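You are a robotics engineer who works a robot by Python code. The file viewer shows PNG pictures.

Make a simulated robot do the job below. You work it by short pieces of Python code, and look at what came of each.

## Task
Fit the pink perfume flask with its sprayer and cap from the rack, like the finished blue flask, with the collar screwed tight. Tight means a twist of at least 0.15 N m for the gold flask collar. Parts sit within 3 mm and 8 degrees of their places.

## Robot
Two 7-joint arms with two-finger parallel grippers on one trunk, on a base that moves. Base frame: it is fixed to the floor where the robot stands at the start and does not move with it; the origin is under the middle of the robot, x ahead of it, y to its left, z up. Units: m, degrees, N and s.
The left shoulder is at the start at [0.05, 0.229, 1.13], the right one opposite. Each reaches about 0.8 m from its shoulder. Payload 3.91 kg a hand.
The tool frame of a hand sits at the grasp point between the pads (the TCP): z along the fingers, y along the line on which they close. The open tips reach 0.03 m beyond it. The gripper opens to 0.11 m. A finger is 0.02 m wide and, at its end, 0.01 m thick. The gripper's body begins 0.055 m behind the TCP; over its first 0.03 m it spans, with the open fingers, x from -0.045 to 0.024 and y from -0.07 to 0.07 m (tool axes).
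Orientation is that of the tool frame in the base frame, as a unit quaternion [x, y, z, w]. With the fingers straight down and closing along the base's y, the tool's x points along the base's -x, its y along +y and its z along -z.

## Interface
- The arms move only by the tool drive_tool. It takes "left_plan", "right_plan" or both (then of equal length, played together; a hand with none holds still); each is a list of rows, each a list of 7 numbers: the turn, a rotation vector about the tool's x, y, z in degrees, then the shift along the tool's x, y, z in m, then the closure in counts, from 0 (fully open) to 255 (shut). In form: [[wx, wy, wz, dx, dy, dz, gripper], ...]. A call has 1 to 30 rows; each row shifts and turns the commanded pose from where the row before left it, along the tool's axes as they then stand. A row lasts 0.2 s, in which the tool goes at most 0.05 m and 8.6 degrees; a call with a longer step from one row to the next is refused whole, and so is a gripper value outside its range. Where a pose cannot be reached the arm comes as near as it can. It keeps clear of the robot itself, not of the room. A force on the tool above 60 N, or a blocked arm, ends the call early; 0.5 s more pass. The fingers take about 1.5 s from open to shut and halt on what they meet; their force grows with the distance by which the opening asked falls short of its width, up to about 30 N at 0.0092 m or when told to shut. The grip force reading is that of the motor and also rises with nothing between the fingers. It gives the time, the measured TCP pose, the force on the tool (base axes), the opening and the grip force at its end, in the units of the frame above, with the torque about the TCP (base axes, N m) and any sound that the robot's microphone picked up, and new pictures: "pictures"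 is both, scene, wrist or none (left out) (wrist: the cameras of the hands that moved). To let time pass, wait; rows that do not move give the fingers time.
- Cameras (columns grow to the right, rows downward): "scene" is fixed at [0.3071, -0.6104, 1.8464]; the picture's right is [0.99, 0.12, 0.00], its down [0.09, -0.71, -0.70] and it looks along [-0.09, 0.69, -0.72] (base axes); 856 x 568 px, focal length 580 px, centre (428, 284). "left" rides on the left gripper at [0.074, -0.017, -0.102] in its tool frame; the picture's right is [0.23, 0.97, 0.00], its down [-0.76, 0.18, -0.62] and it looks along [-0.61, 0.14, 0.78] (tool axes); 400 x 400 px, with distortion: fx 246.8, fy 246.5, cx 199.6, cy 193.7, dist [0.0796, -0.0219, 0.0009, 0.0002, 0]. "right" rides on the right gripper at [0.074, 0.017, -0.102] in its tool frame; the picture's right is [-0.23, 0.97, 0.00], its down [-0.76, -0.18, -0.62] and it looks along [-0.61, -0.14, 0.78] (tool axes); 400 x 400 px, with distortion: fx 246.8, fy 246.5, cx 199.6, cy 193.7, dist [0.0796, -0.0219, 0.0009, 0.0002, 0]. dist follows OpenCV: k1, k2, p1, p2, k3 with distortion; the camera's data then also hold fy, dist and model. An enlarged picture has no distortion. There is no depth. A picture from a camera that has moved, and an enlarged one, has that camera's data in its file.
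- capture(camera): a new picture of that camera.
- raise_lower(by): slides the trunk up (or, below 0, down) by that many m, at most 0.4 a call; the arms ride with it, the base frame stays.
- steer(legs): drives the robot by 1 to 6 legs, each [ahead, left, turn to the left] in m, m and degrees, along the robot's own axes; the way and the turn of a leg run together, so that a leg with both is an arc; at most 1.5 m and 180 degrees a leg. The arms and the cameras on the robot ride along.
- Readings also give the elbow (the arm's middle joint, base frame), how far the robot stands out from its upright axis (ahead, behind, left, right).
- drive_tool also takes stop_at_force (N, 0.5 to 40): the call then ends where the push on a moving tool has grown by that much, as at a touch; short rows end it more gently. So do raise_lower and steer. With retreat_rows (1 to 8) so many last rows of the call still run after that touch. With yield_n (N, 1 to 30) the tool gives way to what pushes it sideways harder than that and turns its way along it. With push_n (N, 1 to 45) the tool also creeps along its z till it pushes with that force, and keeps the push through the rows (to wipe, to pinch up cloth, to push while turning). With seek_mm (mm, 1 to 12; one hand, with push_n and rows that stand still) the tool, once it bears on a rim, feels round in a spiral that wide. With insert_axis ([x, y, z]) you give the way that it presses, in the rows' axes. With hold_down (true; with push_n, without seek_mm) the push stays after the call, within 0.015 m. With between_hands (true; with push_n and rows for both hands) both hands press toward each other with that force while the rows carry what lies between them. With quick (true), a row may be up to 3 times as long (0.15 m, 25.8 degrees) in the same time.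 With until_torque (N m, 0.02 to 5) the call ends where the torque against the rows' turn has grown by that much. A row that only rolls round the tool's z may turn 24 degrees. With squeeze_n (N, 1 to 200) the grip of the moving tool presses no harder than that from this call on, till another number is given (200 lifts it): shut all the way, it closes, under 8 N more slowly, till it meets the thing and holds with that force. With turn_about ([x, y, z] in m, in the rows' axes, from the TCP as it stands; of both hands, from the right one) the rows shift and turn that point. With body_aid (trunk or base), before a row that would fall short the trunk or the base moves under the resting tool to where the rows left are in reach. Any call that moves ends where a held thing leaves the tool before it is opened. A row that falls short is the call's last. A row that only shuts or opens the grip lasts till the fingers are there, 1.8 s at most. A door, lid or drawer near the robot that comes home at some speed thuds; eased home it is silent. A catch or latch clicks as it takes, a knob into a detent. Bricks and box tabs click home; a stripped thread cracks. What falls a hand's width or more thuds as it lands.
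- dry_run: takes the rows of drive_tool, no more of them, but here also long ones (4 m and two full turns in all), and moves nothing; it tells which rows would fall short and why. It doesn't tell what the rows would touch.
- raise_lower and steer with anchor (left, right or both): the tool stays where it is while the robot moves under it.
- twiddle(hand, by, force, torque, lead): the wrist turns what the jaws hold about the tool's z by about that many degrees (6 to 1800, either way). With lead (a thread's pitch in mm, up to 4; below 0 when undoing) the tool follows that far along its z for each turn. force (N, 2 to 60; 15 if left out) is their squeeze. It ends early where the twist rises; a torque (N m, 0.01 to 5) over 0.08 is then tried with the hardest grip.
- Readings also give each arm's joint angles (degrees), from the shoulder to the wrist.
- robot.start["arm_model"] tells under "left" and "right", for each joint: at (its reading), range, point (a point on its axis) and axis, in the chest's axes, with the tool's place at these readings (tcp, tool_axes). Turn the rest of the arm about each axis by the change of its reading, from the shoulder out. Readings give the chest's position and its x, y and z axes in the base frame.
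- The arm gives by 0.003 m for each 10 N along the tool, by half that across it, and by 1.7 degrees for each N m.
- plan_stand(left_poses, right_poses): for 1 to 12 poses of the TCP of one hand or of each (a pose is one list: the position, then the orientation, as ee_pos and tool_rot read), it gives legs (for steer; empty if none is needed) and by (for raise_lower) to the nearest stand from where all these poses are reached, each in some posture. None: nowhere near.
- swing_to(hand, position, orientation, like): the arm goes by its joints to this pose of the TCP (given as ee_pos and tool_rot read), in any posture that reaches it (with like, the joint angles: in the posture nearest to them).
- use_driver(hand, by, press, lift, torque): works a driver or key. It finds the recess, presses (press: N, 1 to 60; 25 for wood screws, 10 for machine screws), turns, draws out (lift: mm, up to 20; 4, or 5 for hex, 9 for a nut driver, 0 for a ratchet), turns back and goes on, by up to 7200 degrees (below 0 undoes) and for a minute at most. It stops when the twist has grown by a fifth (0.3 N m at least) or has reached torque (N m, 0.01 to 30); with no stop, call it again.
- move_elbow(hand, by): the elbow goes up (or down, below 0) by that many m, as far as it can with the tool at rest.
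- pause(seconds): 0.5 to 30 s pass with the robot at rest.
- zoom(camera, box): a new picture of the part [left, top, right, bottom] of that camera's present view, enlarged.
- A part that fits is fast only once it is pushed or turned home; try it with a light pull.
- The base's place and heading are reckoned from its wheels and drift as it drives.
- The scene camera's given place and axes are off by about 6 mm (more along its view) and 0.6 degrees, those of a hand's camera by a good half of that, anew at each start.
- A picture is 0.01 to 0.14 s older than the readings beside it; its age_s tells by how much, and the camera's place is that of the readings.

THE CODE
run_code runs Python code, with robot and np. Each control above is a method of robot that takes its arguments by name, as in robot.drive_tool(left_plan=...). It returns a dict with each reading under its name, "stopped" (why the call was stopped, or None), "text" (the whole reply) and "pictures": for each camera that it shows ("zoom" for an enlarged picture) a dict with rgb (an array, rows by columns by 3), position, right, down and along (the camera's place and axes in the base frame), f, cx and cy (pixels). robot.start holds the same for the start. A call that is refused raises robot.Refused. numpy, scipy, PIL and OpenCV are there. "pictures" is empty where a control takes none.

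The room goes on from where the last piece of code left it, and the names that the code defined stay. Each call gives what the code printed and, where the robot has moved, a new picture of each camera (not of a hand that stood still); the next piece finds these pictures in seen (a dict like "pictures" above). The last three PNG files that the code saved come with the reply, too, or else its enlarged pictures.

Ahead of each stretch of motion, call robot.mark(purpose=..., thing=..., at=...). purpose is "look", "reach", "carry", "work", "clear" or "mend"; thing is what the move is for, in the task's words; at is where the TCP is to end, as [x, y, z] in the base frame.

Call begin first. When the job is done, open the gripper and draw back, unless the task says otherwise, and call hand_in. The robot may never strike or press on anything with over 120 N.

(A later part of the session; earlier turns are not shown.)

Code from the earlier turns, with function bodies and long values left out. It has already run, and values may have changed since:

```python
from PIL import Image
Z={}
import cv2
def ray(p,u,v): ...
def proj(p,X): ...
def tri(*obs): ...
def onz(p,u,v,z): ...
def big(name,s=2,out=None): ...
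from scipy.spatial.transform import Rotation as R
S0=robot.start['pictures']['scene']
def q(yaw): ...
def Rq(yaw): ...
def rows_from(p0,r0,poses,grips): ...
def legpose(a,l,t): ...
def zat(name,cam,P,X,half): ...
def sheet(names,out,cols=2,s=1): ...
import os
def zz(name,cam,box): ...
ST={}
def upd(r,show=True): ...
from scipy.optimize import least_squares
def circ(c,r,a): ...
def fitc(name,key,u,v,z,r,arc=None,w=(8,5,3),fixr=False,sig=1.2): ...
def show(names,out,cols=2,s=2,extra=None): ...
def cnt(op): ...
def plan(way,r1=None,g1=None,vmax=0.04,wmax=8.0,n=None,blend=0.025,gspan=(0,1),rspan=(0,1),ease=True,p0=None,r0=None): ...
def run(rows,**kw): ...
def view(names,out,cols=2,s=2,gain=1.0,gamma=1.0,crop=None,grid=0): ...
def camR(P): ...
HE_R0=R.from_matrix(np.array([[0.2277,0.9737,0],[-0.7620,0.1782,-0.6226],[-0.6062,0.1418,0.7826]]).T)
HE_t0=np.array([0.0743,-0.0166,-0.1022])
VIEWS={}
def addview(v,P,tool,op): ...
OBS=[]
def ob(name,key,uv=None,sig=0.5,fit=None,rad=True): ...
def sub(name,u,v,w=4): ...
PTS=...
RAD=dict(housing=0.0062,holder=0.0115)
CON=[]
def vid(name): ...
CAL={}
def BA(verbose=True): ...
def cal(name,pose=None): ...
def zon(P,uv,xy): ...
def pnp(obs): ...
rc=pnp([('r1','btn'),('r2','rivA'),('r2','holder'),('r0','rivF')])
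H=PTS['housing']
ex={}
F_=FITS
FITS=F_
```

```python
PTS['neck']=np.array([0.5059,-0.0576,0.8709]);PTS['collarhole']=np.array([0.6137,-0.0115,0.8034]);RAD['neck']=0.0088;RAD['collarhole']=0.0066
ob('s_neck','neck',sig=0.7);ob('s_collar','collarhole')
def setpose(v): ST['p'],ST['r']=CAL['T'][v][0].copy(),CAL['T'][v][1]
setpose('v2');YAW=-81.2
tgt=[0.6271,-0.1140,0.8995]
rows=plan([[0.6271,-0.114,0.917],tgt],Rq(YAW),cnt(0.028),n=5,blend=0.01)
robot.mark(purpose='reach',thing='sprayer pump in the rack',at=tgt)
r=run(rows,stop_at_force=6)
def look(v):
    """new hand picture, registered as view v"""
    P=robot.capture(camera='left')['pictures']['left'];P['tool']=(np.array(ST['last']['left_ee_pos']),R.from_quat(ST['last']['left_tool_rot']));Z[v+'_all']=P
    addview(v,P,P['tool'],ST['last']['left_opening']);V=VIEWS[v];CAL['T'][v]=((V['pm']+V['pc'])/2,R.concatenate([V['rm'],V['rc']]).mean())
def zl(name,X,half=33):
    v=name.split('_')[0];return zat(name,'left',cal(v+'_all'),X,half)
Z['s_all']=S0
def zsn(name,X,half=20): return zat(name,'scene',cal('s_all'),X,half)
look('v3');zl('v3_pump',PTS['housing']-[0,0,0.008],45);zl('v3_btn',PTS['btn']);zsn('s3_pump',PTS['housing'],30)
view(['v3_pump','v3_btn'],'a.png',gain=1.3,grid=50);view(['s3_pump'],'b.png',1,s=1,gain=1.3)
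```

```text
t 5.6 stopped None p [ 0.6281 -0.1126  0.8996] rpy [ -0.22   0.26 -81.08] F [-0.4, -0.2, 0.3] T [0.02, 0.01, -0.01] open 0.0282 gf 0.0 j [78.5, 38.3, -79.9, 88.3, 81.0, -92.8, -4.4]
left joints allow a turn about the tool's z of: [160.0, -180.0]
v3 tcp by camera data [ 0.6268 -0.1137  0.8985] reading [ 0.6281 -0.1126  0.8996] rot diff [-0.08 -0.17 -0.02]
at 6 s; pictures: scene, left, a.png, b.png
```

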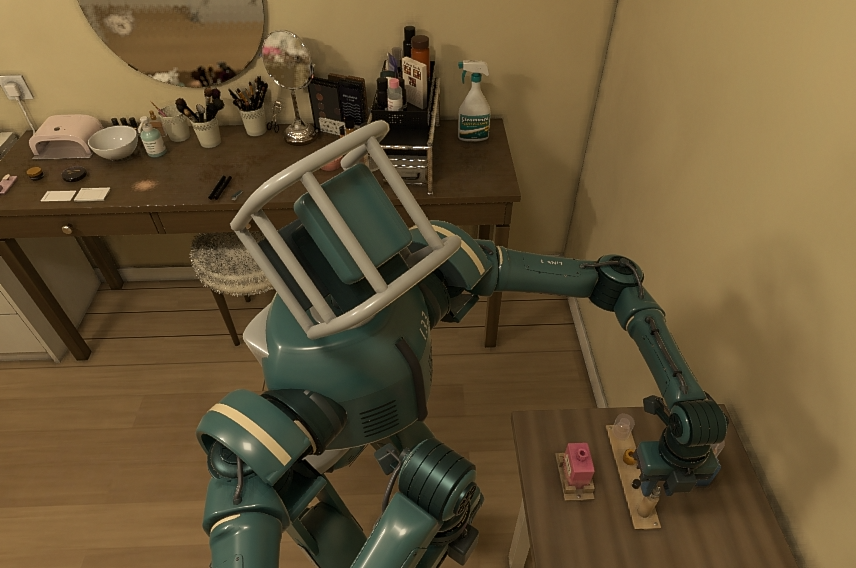

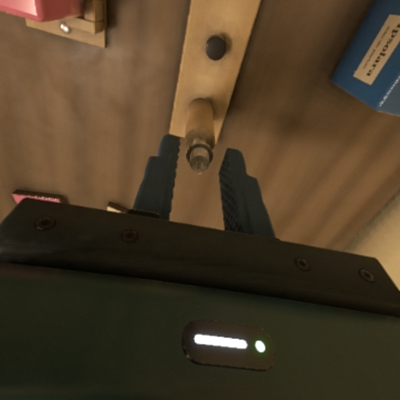

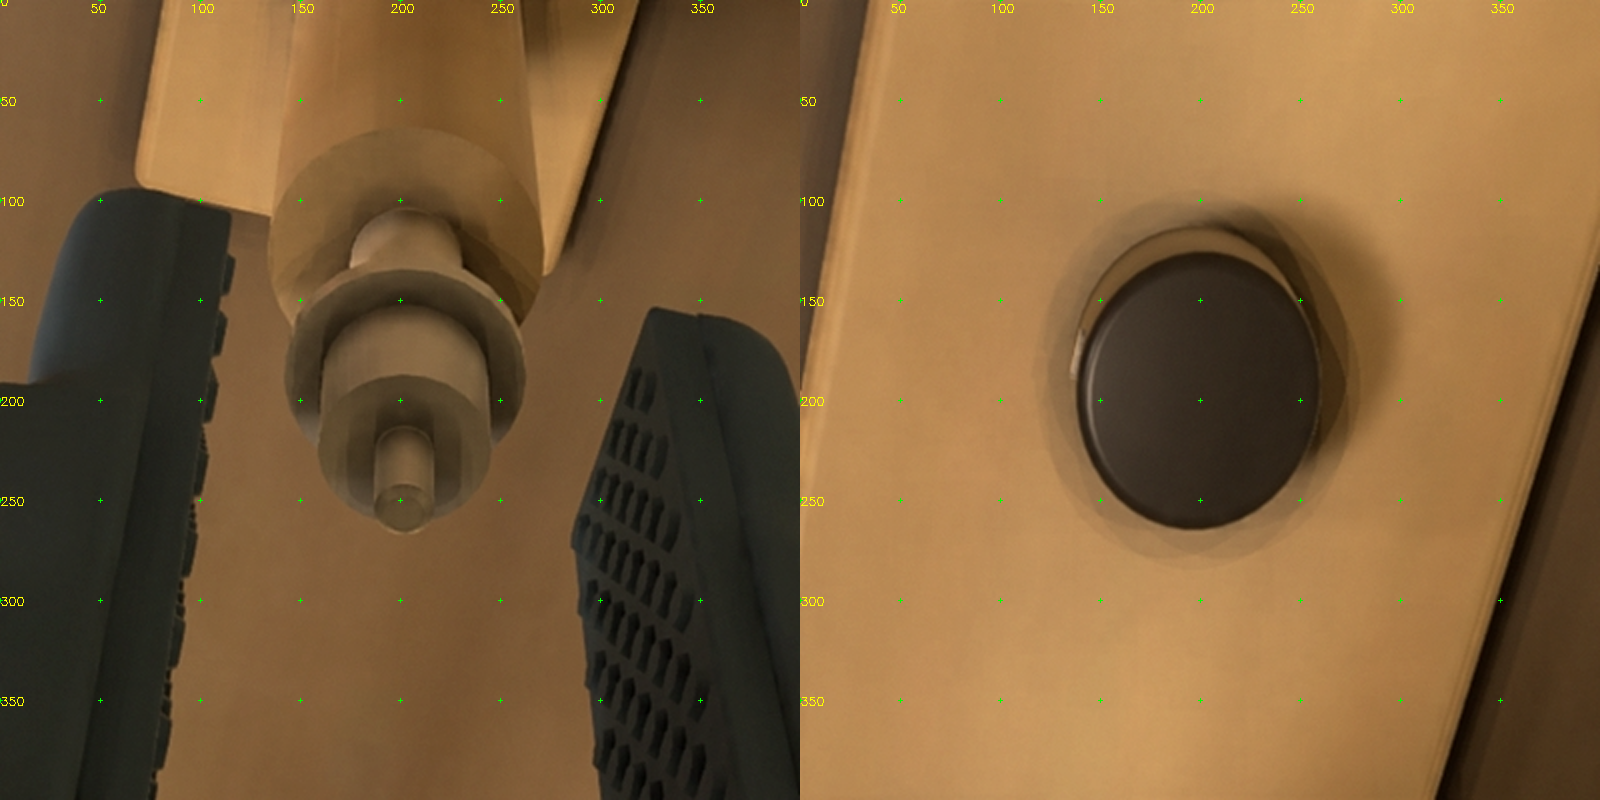

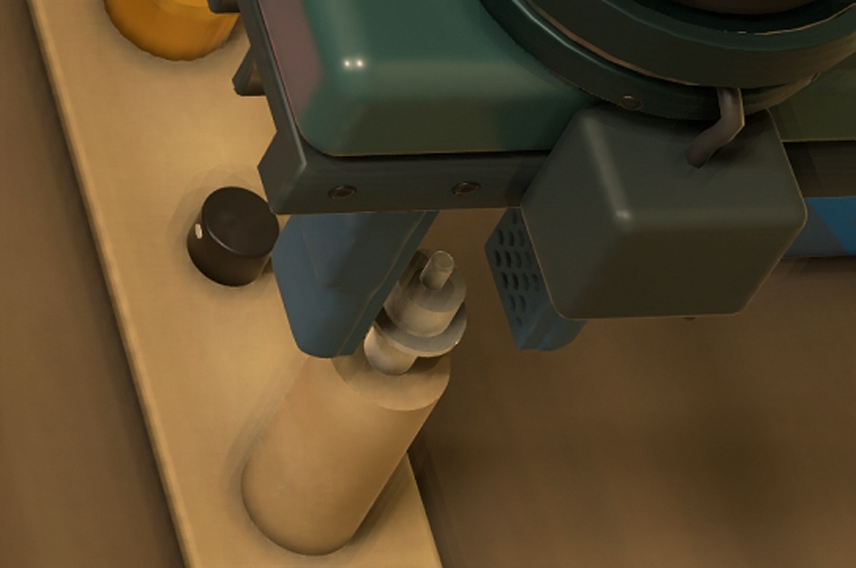

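```python
def fitp(name,key,X=None,r=None,**kw):
    """fit a rim starting from where the calibrated camera expects it"""
    X=PTS[key] if X is None else X;r=r or RAD[key];keep=Z[name];Z[name]=cal(name)
    try: fitc(name,key,*proj(Z[name],X),X[2],r,**kw)
    finally:
        F=FITS.get((name,key));Pc=Z[name];Z[name]=keep
    F['draw']=proj(Pc,circ(F['c'],F['r'],F['a']));return F
def show(names,out,cols=2,s=2,extra=None,gain=1.2):
    ims=[]
    for nme in names:
        P=Z[nme];im=cv2.resize(np.clip(P['rgb']*float(gain),0,255).astype(np.uint8),None,fx=s,fy=s,interpolation=cv2.INTER_CUBIC)
        for (n_,k),F in FITS.items():
            if n_==nme:
                for q in F.get('draw',proj(P,circ(F['c'],F['r'],F['a']))): cv2.circle(im,tuple(int(round((x+.5)*s-.5)) for x in q),1,(0,255,0),-1)
                cv2.drawMarker(im,tuple(int(round((x+.5)*s-.5)) for x in F['uv']),(0,255,255),cv2.MARKER_CROSS,7,1)
        if extra and nme in extra:
            for q in extra[nme]: cv2.circle(im,tuple(int(round((x+.5)*s-.5)) for x in q),1,(0,255,255),-1)
        ims.append(Image.fromarray(im))
    w=max(i.width for i in ims);h=max(i.height for i in ims);o=Image.new('RGB',(w*cols,h*((len(ims)+cols-1)//cols)))
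    for i,im in enumerate(ims):o.paste(im,((i%cols)*w,(i//cols)*h))
    o.save(out)
fitp('v3_pump','housing',arc=[(0,150)],w=(6,3));fitp('v3_pump','holder',arc=(0,90),w=(6,3));fitp('v3_btn','btn',r=0.0075,w=(6,3))
zl('v3_riv',PTS['rivF']);fitp('v3_riv','rivF',r=0.0035,arc=(200,100),w=(8,4,3))
ob('v3_pump','housing');ob('v3_pump','holder',sig=0.8);ob('v3_btn','btn',sig=1,rad=False);ob('v3_riv','rivF',sig=1.5,rad=False)
ob('v3_pump','F+-',(115.5,105.5),1.2);ob('v3_pump','F++',(325.5,153),1.2);ob('v3_pump','F-+',(286,266),2)
ob('s3_pump','F++',(485,248),1.5);ob('s3_pump','F-+',(517,349),1.5);ob('s3_pump','F--',(352,354),1.5)
BA(False)
def intool(v,X): p,r=CAL['T'][v];return r.inv().apply(np.array(X)-p)
print('housing top in tool',intool('v3',PTS['housing']))
show(['v3_pump','v3_riv'],'a.png')
```

```text
v3_pump housing uv [201.8 225.1] c [ 0.6271 -0.1135  0.8784] d 11.87mm med res 0.08 96 100
v3_pump holder uv [202.5 129.3] c [ 0.6271 -0.1137  0.8488] d 21.99mm med res 0.19 58 60
v3_btn btn uv [198.4 196.6] c [ 0.6192 -0.0642  0.7966] d 14.86mm med res 0.25 120 120
v3_riv rivF uv [204.3 173. ] c [ 0.5131 -0.098   0.7841] d 6.71mm med res 0.26 67 67
code15:67: RuntimeWarning: invalid value encountered in sqrt
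  sd=np.sqrt(np.diag(np.linalg.inv(o.jac.T@o.jac)))
cost 17.7 n 157 69
scene rot [0.2046 0.591  0.2182] t [-0.0044  0.006  -0.0094]
hand rot [ 0.2378  0.3502 -0.4793] [0.145  0.1469 0.1071] t [ 0.0022 -0.002  -0.0076] [0.0004 0.0005 0.0004] a,b [0.0097 0.0009]
v1 [ 0.6644 -0.1135  1.0586] [  0.16   0.08 -27.6 ]
v2 [ 0.6319 -0.1138  0.9337] [ -0.13   0.1  -81.4 ]
v3 [ 0.6275 -0.1134  0.8991] [ -0.18   0.21 -81.08]
housing [ 0.6271 -0.1138  0.8784] sd mm [0.39 0.38 0.48] d 12.00
holder [ 0.6271 -0.1139  0.8488] sd mm [0.42 0.41 0.57] d 22.08
btn [ 0.6191 -0.0643  0.7968] sd mm [0.48 0.49 0.91] 
rivA [ 0.6469 -0.134   0.7842] sd mm [0.6  0.57 1.04] 
rivF [ 0.5129 -0.0982  0.7842] sd mm [0.72 0.57 1.03] 
labbI [ 0.712  -0.0059  0.8089] sd mm [0.66 0.61 1.23] 
labtI [ 0.712  -0.0059  0.8331] sd mm [0.66 0.6  1.1 ] 
labta [ 0.7178 -0.0415  0.8331] sd mm [0.65 0.54 1.1 ] 
labba [ 0.7178 -0.0416  0.8089] sd mm [0.67 0.56 1.23] 
neck [ 0.5106 -0.0445  0.8479] sd mm [1969242.73 5302348.55 9367710.24] d 18.05
collarhole [ 0.5742 -0.0864  0.9347] sd mm [nan nan nan] d 11.54
housing top in tool [-0.0005 -0.0004  0.0207]
at 6 s; pictures: a.png
```

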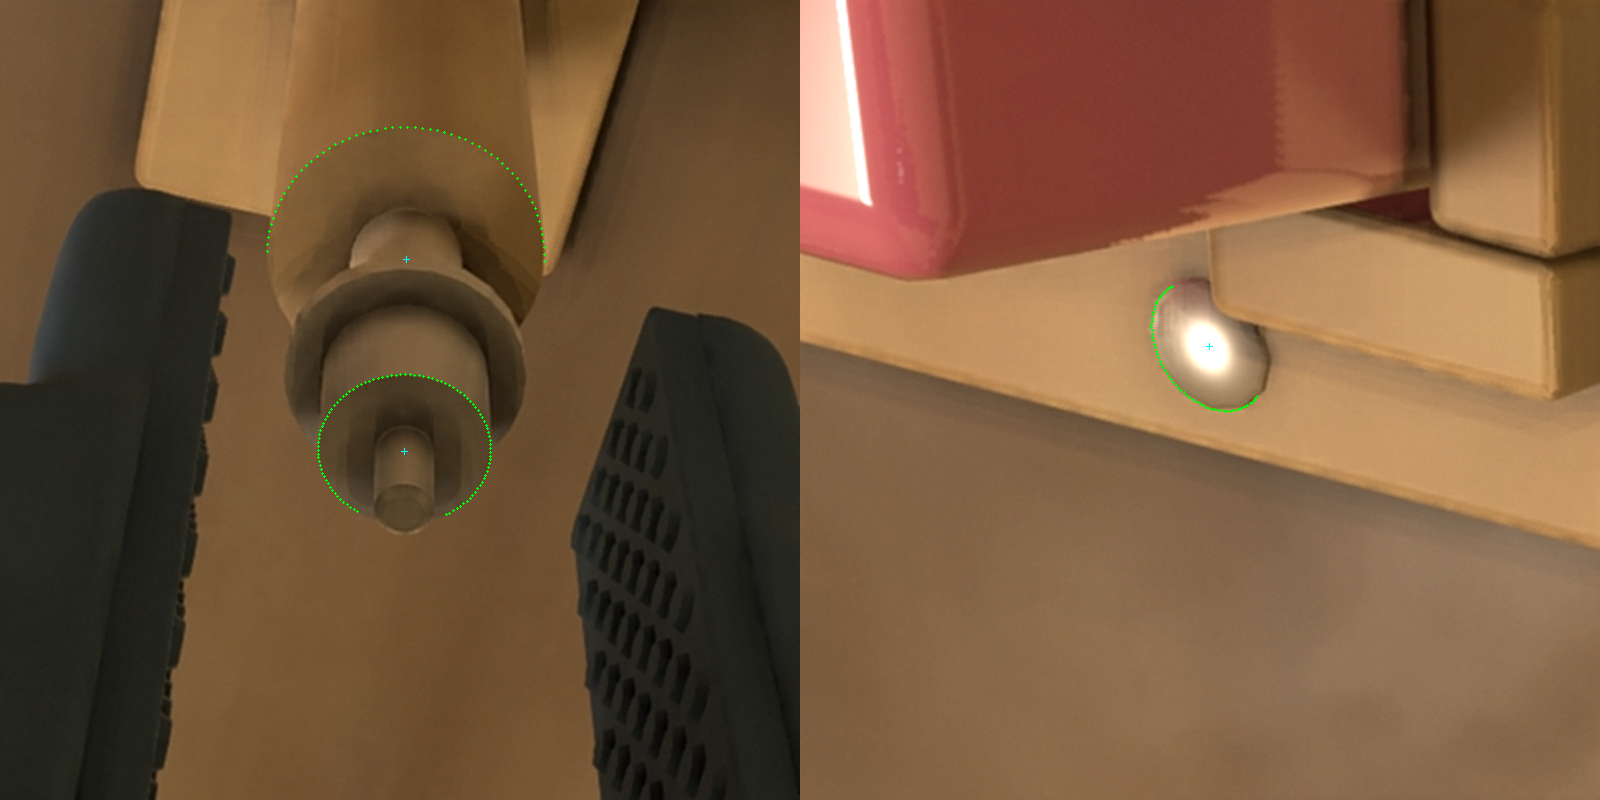

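```python
PTS['neck']=np.array([0.5059,-0.0576,0.8709]);PTS['collarhole']=np.array([0.6137,-0.0115,0.8034]);RAD['neck']=0.0088;RAD['collarhole']=0.0066
CON.append(lambda X:[(X['neck'][2]-X['holder'][2]-0.0221)/0.0006,(X['collarhole'][2]-X['btn'][2]-0.0068)/0.0006])
robot.mark(purpose='reach',thing='sprayer pump in the rack',at=[0.627,-0.114,0.899])
r=run([[0,0,0,0,0,0,255]],squeeze_n=15)
look('v4');zl('v4_pump',PTS['housing']-[0,0,0.008],45);zsn('s4_pump',PTS['housing'],30)
view(['v4_pump'],'a.png',1,gain=1.5,grid=50);view(['s4_pump'],'b.png',1,s=1,gain=1.3)
```

```text
t 6.9 stopped None p [ 0.6278 -0.1122  0.9   ] rpy [ -0.04  -0.48 -81.08] F [-0.8, -0.5, -0.1] T [-0.03, 0.0, -0.03] open 0.0106 gf 13.8 j [78.3, 38.7, -79.7, 88.8, 81.0, -92.5, -4.4]
left joints allow a turn about the tool's z of: [160.0, -180.0]
v4 tcp by camera data [ 0.6269 -0.1125  0.898 ] reading [ 0.6278 -0.1122  0.9   ] rot diff [ 0.11  0.14 -0.06]
at 7 s; pictures: scene, left, a.png, b.png
```

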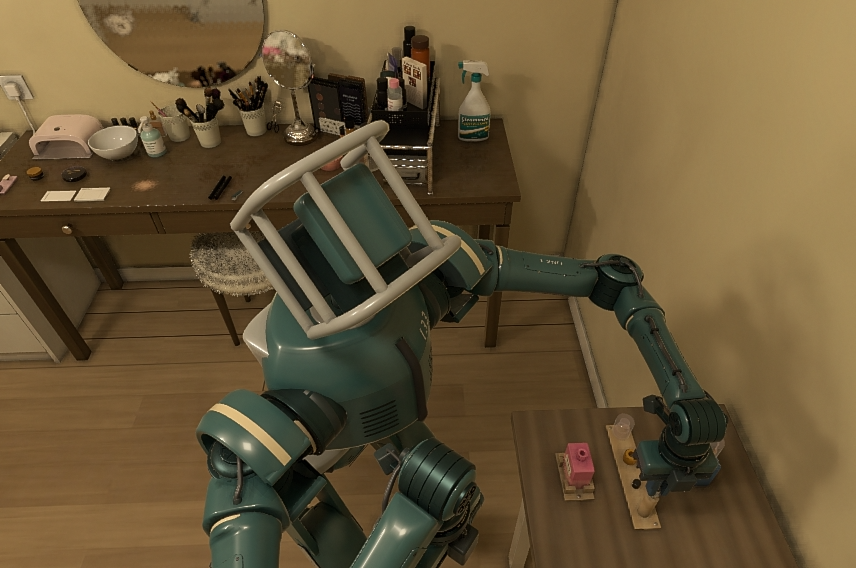

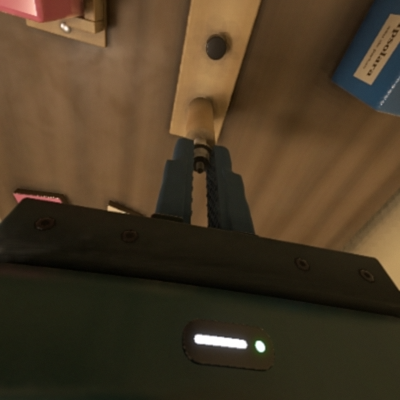

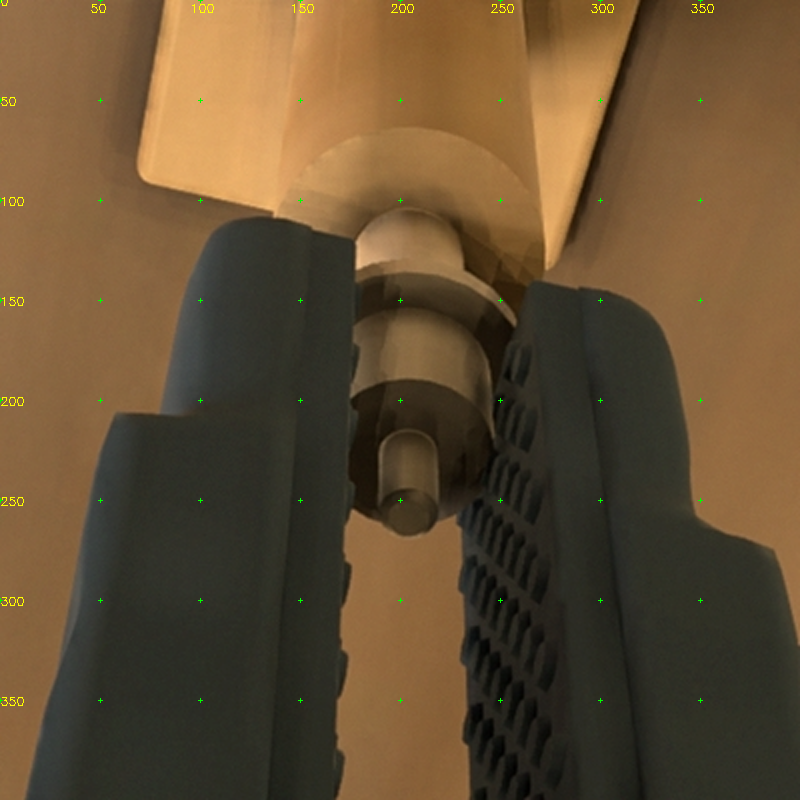

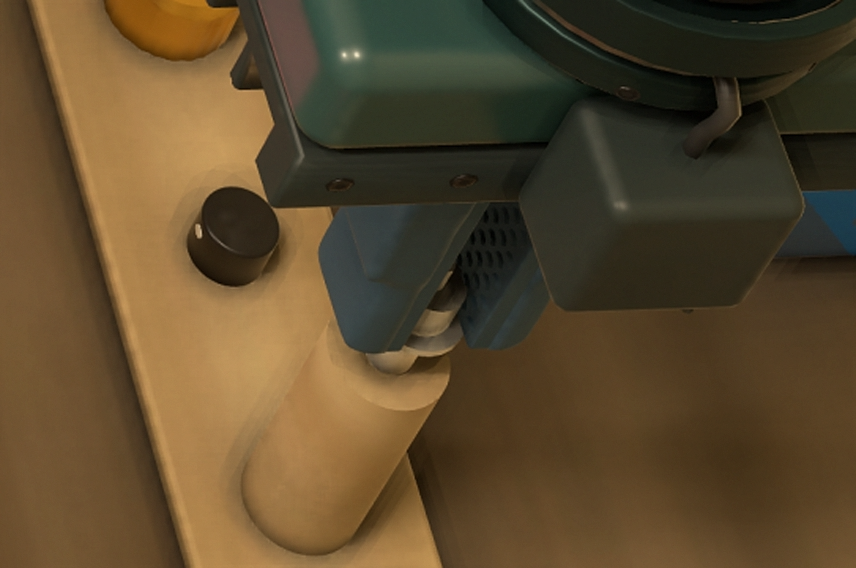

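```python
ST['p']=np.array([0.6274,-0.1128,0.8993]);ST['r']=R.from_euler('xyz',[-0.05,-0.15,-81.1],degrees=True)*R.from_quat([0,1,0,0])
tgt=[0.5059,-0.0573,1.005]
pre=[(ST['p']+[0,-0.0004,0.004],ST['r']),(ST['p']+[0,-0.0006,0.013],ST['r'])]
rows=rows_from(ST['p'],ST['r'],pre,[255,255])
rows+=plan([[0.6274,-0.1134,1.005],tgt],Rq(YAW),255,vmax=0.03,p0=pre[-1][0],blend=0.025)
print(len(rows),robot.dry_run(left_plan=rows)['text'])
robot.mark(purpose='carry',thing='sprayer pump to the pink flask',at=tgt)
r=run(rows)
look('v5');zl('v5_neck',PTS['neck']+[0,0,0.01],33);zl('v5_pump',np.array(tgt)-[0,0,0.05],50);zsn('s5_neck',PTS['neck']+[0,0,0.05],40)
view(['v5_neck','v5_pump'],'a.png',2,gain=1.3,grid=50);view(['s5_neck'],'b.png',1,s=2,gain=1.3,grid=50)
```

```text
12 every row is in reach
t 9.7 stopped None p [ 0.5051 -0.0575  1.0061] rpy [  0.25   0.06 -81.08] F [-0.1, 0.1, -0.1] T [-0.03, 0.01, 0.02] open 0.0106 gf 14.6 j [88.3, 50.5, -75.6, 121.1, 95.7, -101.9, 17.6]
left joints allow a turn about the tool's z of: [190.0, -150.0]
v5 tcp by camera data [ 0.5043 -0.0574  1.0039] reading [ 0.5051 -0.0575  1.0061] rot diff [-0.13  0.03  0.05]
at 10 s; pictures: scene, left, a.png, b.png
```

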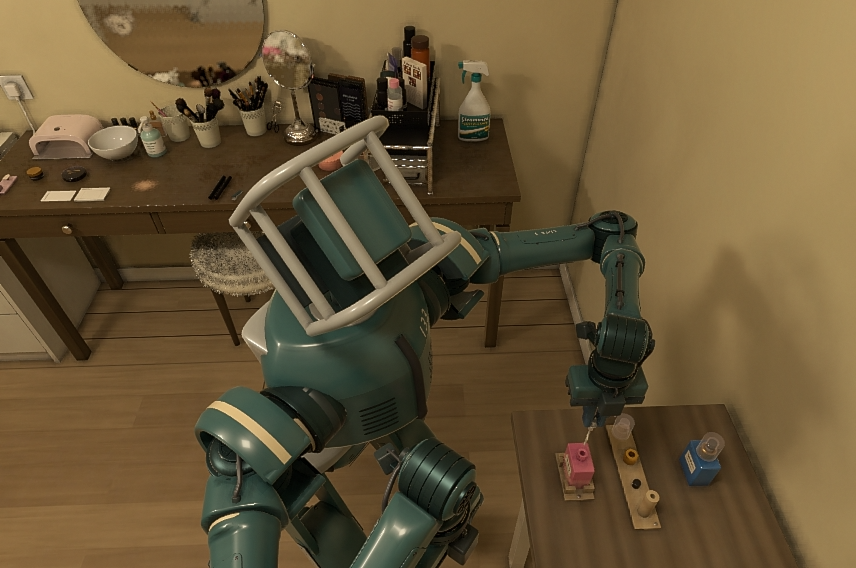

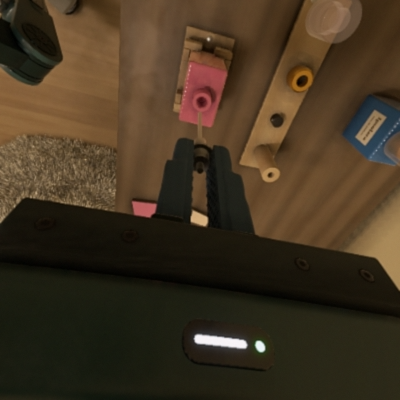

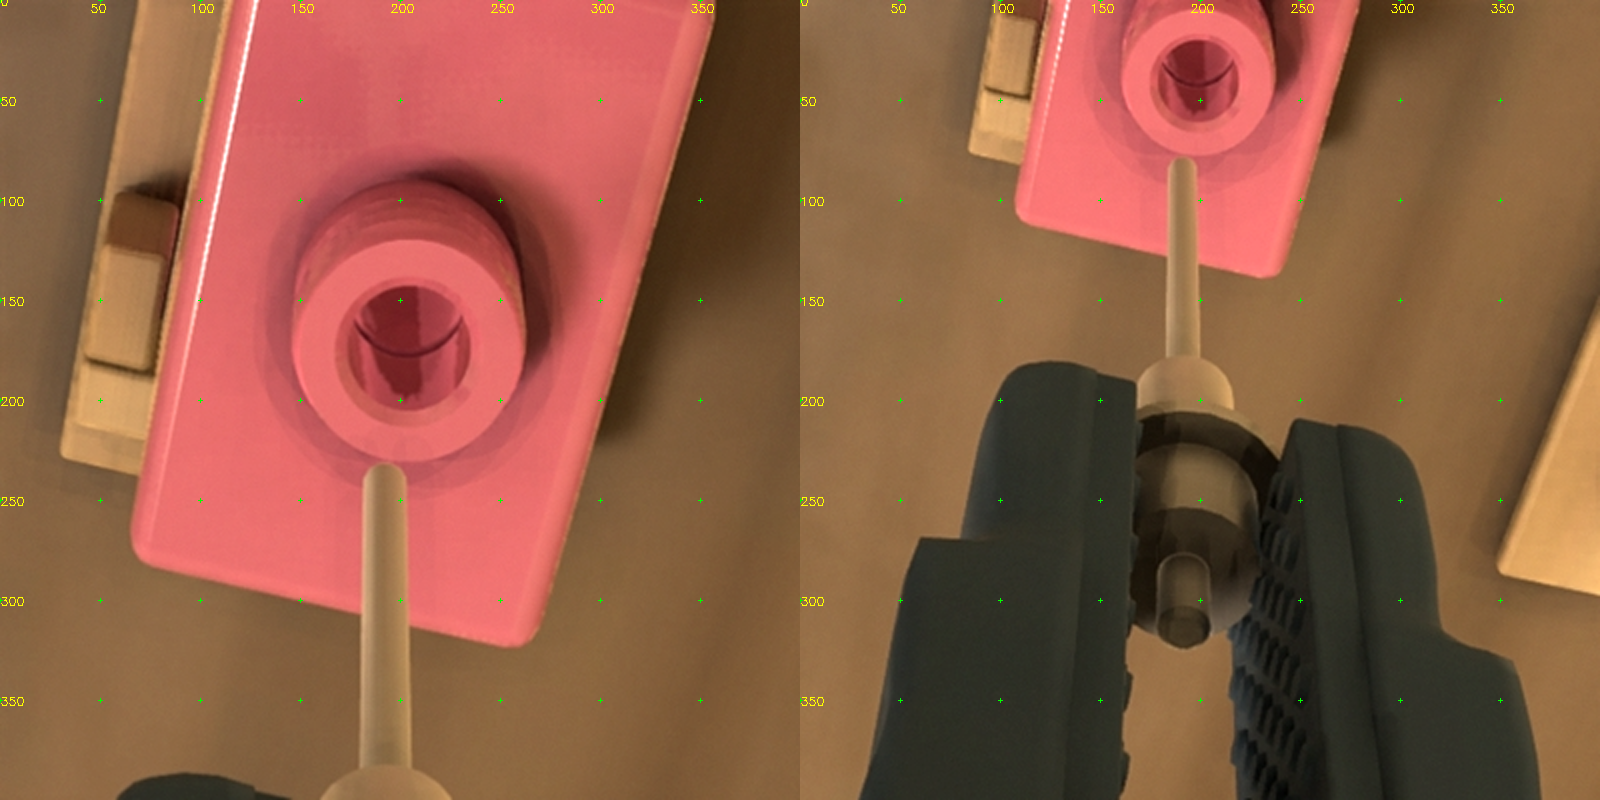

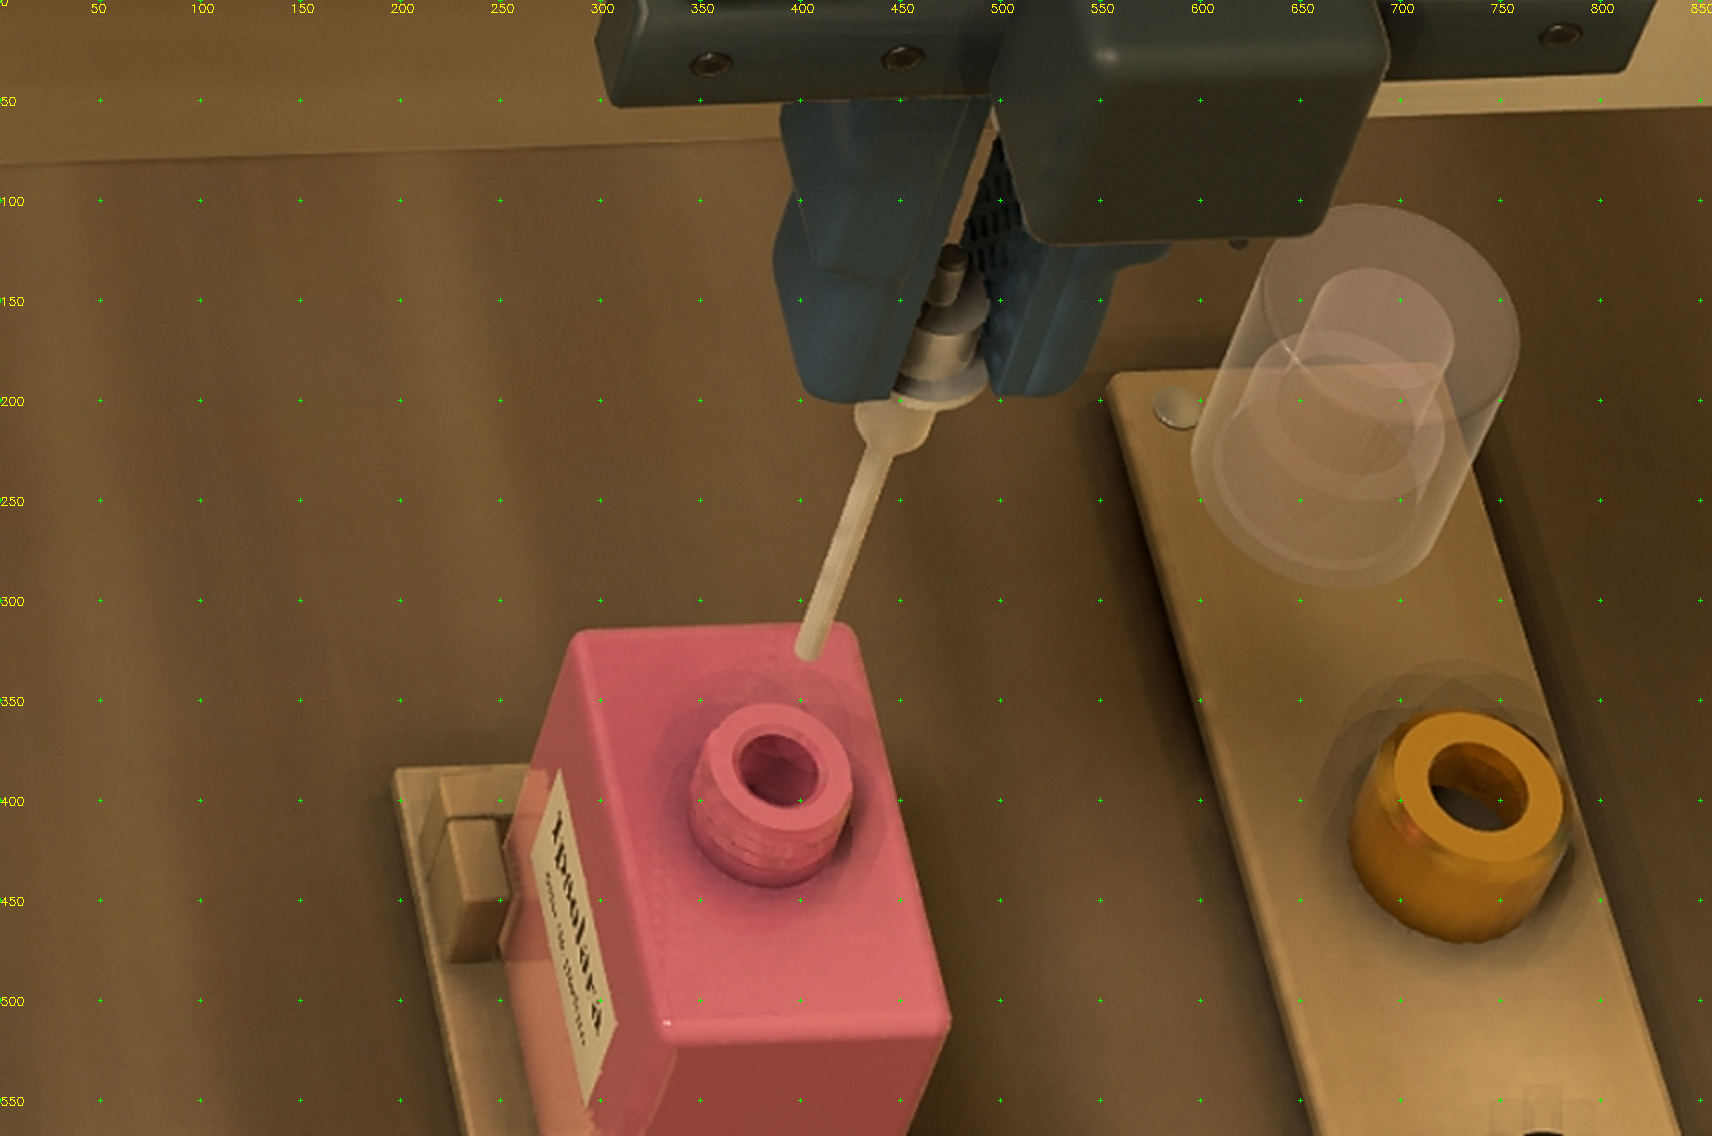

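```python
zl('v5_collar',PTS['collarhole']);zl('v5_btn',PTS['btn']);zl('v5_holder',PTS['holder']);zl('v5_cap',[0.6028,0.046,0.82],38)
fitp('v5_neck','neck',w=(10,5,3));fitp('v5_collar','collarhole',w=(10,5,3));fitp('v5_btn','btn',r=0.0075,arc=(180,100),w=(8,4,3));fitp('v5_holder','holder',w=(10,5,3))
fitp('s5_neck','neck',w=(4,3))
ob('v5_neck','neck');ob('v5_collar','collarhole');ob('v5_btn','btn',sig=1,rad=False);ob('v5_holder','holder',sig=0.8);ob('s5_neck','neck')
ob('v5_pump','F+-',(168,189.5),1.2);ob('v5_pump','F++',(247,209),1.2);ob('s5_neck','F-+',(495,197),1.5);ob('s5_neck','F--',(444,199),1.5)
BA(False)
tip=tri((cal('v5_neck'),191.8,241),(cal('s5_neck'),403.5,324.5));print('tube tip',tip,intool('v5',tip[0]))
body=tri((cal('v5_pump'),192.5,198),(cal('s5_neck'),446,210));print('body end',body,intool('v5',body[0]))
stem=tri((cal('v5_pump'),191.5,313),(cal('s5_neck'),476,128));print('stem',stem,intool('v5',stem[0]))
show(['v5_neck','v5_collar','v5_holder','v5_cap'],'a.png');os.remove('b.png')
```

```text
v5_neck neck uv [204. 176.] c [ 0.5065 -0.057   0.8709] d 17.60mm med res 0.23 108 120
v5_collar collarhole uv [202.3 199.5] c [ 0.6142 -0.0114  0.8034] d 13.15mm med res 0.01 120 120
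v5_btn btn uv [200.  199.9] c [ 0.6194 -0.0647  0.7968] d 14.72mm med res 0.04 66 67
v5_holder holder uv [200.4 199. ] c [ 0.6272 -0.1141  0.8488] d 22.04mm med res 0.01 118 120
s5_neck neck uv [389.7 382.7] c [ 0.5058 -0.0575  0.8709] d 17.67mm med res 0.02 112 120
cost 26.3 n 205 81
scene rot [0.3966 0.6479 0.1663] t [-0.0031  0.0042 -0.0129]
hand rot [ 0.2169  0.3853 -0.5054] [0.1241 0.1335 0.0965] t [ 0.0021 -0.0021 -0.0077] [0.0004 0.0004 0.0003] a,b [0.0097 0.0009]
v1 [ 0.6645 -0.1137  1.0586] [  0.16   0.09 -27.62]
v2 [ 0.632  -0.1139  0.9335] [ -0.14   0.13 -81.41]
v3 [ 0.6276 -0.1134  0.899 ] [ -0.19   0.21 -81.09]
v4 [ 0.6273 -0.1124  0.899 ] [ -0.1   -0.42 -81.11]
v5 [ 0.5043 -0.0572  1.0053] [  0.23  -0.04 -81.01]
housing [ 0.6272 -0.1139  0.8783] sd mm [0.36 0.35 0.45] d 11.99
holder [ 0.6272 -0.1139  0.8488] sd mm [0.39 0.39 0.52] d 22.05
btn [ 0.6192 -0.0643  0.7972] sd mm [0.44 0.46 0.77] 
rivA [ 0.6468 -0.1339  0.7848] sd mm [0.57 0.55 0.88] 
rivF [ 0.5132 -0.0981  0.7847] sd mm [0.56 0.53 0.87] 
labbI [ 0.7121 -0.0059  0.809 ] sd mm [0.6  0.55 1.05] 
labtI [ 0.7121 -0.0059  0.8331] sd mm [0.6  0.54 0.94] 
labta [ 0.7178 -0.0415  0.8331] sd mm [0.6  0.5  0.95] 
labba [ 0.7178 -0.0416  0.809 ] sd mm [0.63 0.53 1.05] 
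neck [ 0.5064 -0.0571  0.8704] sd mm [0.43 0.4  0.53] d 17.64
collarhole [ 0.6138 -0.011   0.804 ] sd mm [0.46 0.48 0.84] d 13.17
tube tip (array([ 0.5044, -0.0575,  0.9001]), [0.0001, 0.0001]) [-0.0003 -0.0004  0.1052]
body end (array([ 0.5047, -0.0577,  0.9548]), [0.0001, 0.0001]) [-0.0005  0.0001  0.0506]
stem (array([ 0.5046, -0.058 ,  0.9917]), [0.0001, 0.0001]) [-0.0008  0.0001  0.0136]
at 10 s; pictures: a.png
```

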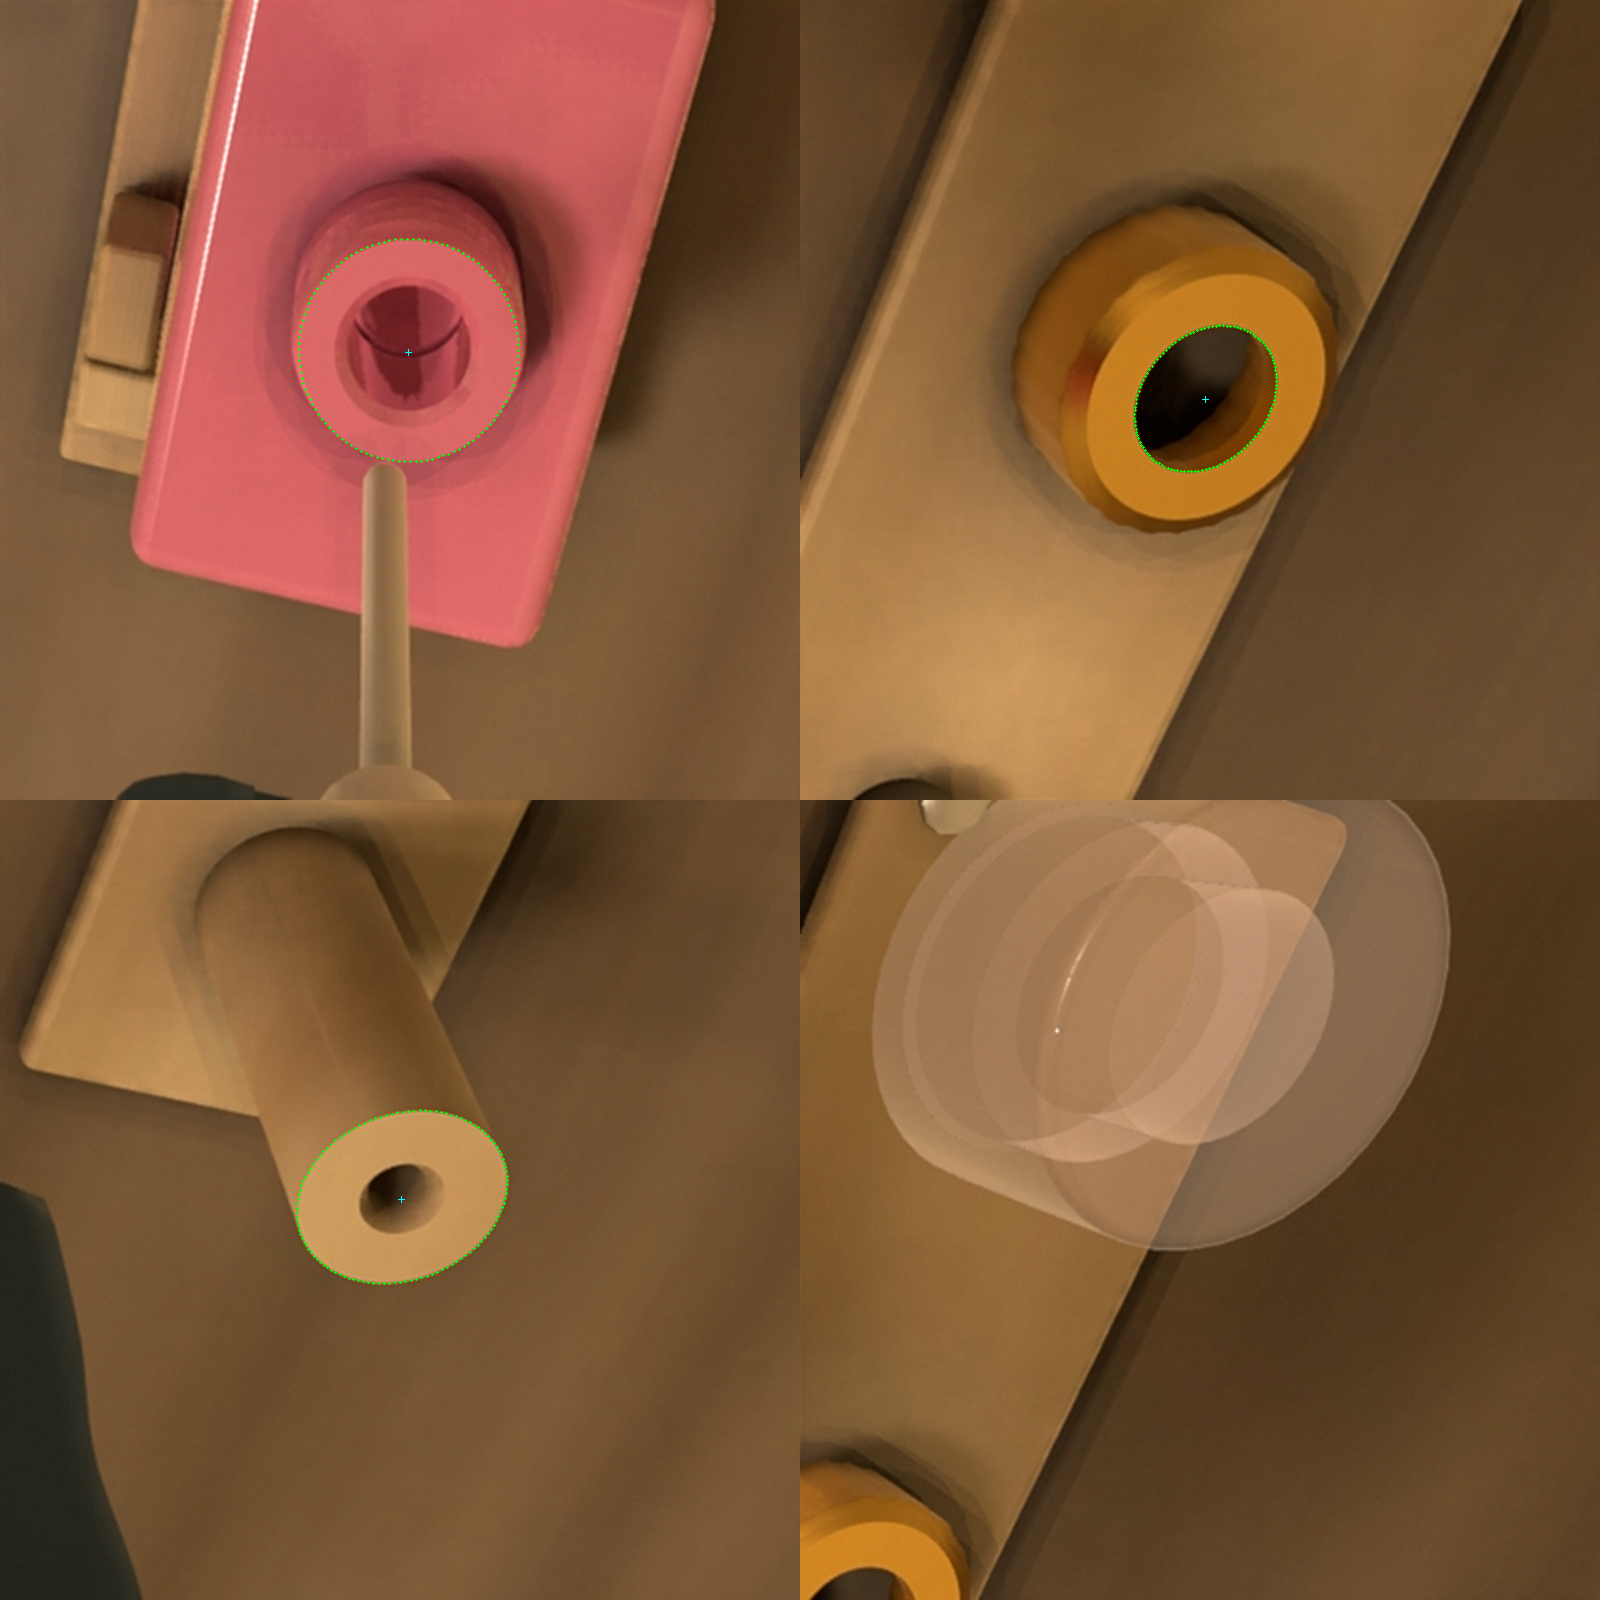

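```python
setpose('v5')
tgt=[0.5063,-0.0566,0.929]
rows=plan([[0.5063,-0.0566,0.988],tgt],Rq(YAW),255,vmax=0.016,blend=0.008,rspan=(0,0.3))
robot.mark(purpose='carry',thing='sprayer pump into the pink flask',at=tgt)
r=run(rows)
look('v6');zl('v6_neck',PTS['neck']+[0,0,0.012],40);zsn('s6_neck',PTS['neck']+[0,0,0.015],25);zl('v6_collar',PTS['collarhole']);zl('v6_holder',PTS['holder'])
view(['v6_neck'],'a.png',1,s=3,gain=1.3,grid=50);view(['s6_neck'],'b.png',1,s=2,gain=1.3,grid=50)
```

```text
t 11.6 stopped None p [ 0.5072 -0.0572  0.9285] rpy [  0.09   0.07 -81.08] F [-0.1, -0.3, 0.2] T [-0.02, -0.01, 0.01] open 0.0106 gf 14.7 j [79.3, 51.5, -80.6, 121.7, 84.8, -94.5, 16.1]
left joints allow a turn about the tool's z of: [180.0, -150.0]
v6 tcp by camera data [ 0.5062 -0.0576  0.9285] reading [ 0.5072 -0.0572  0.9285] rot diff [-0.09 -0.1  -0.03]
at 12 s; pictures: scene, left, a.png, b.png
```

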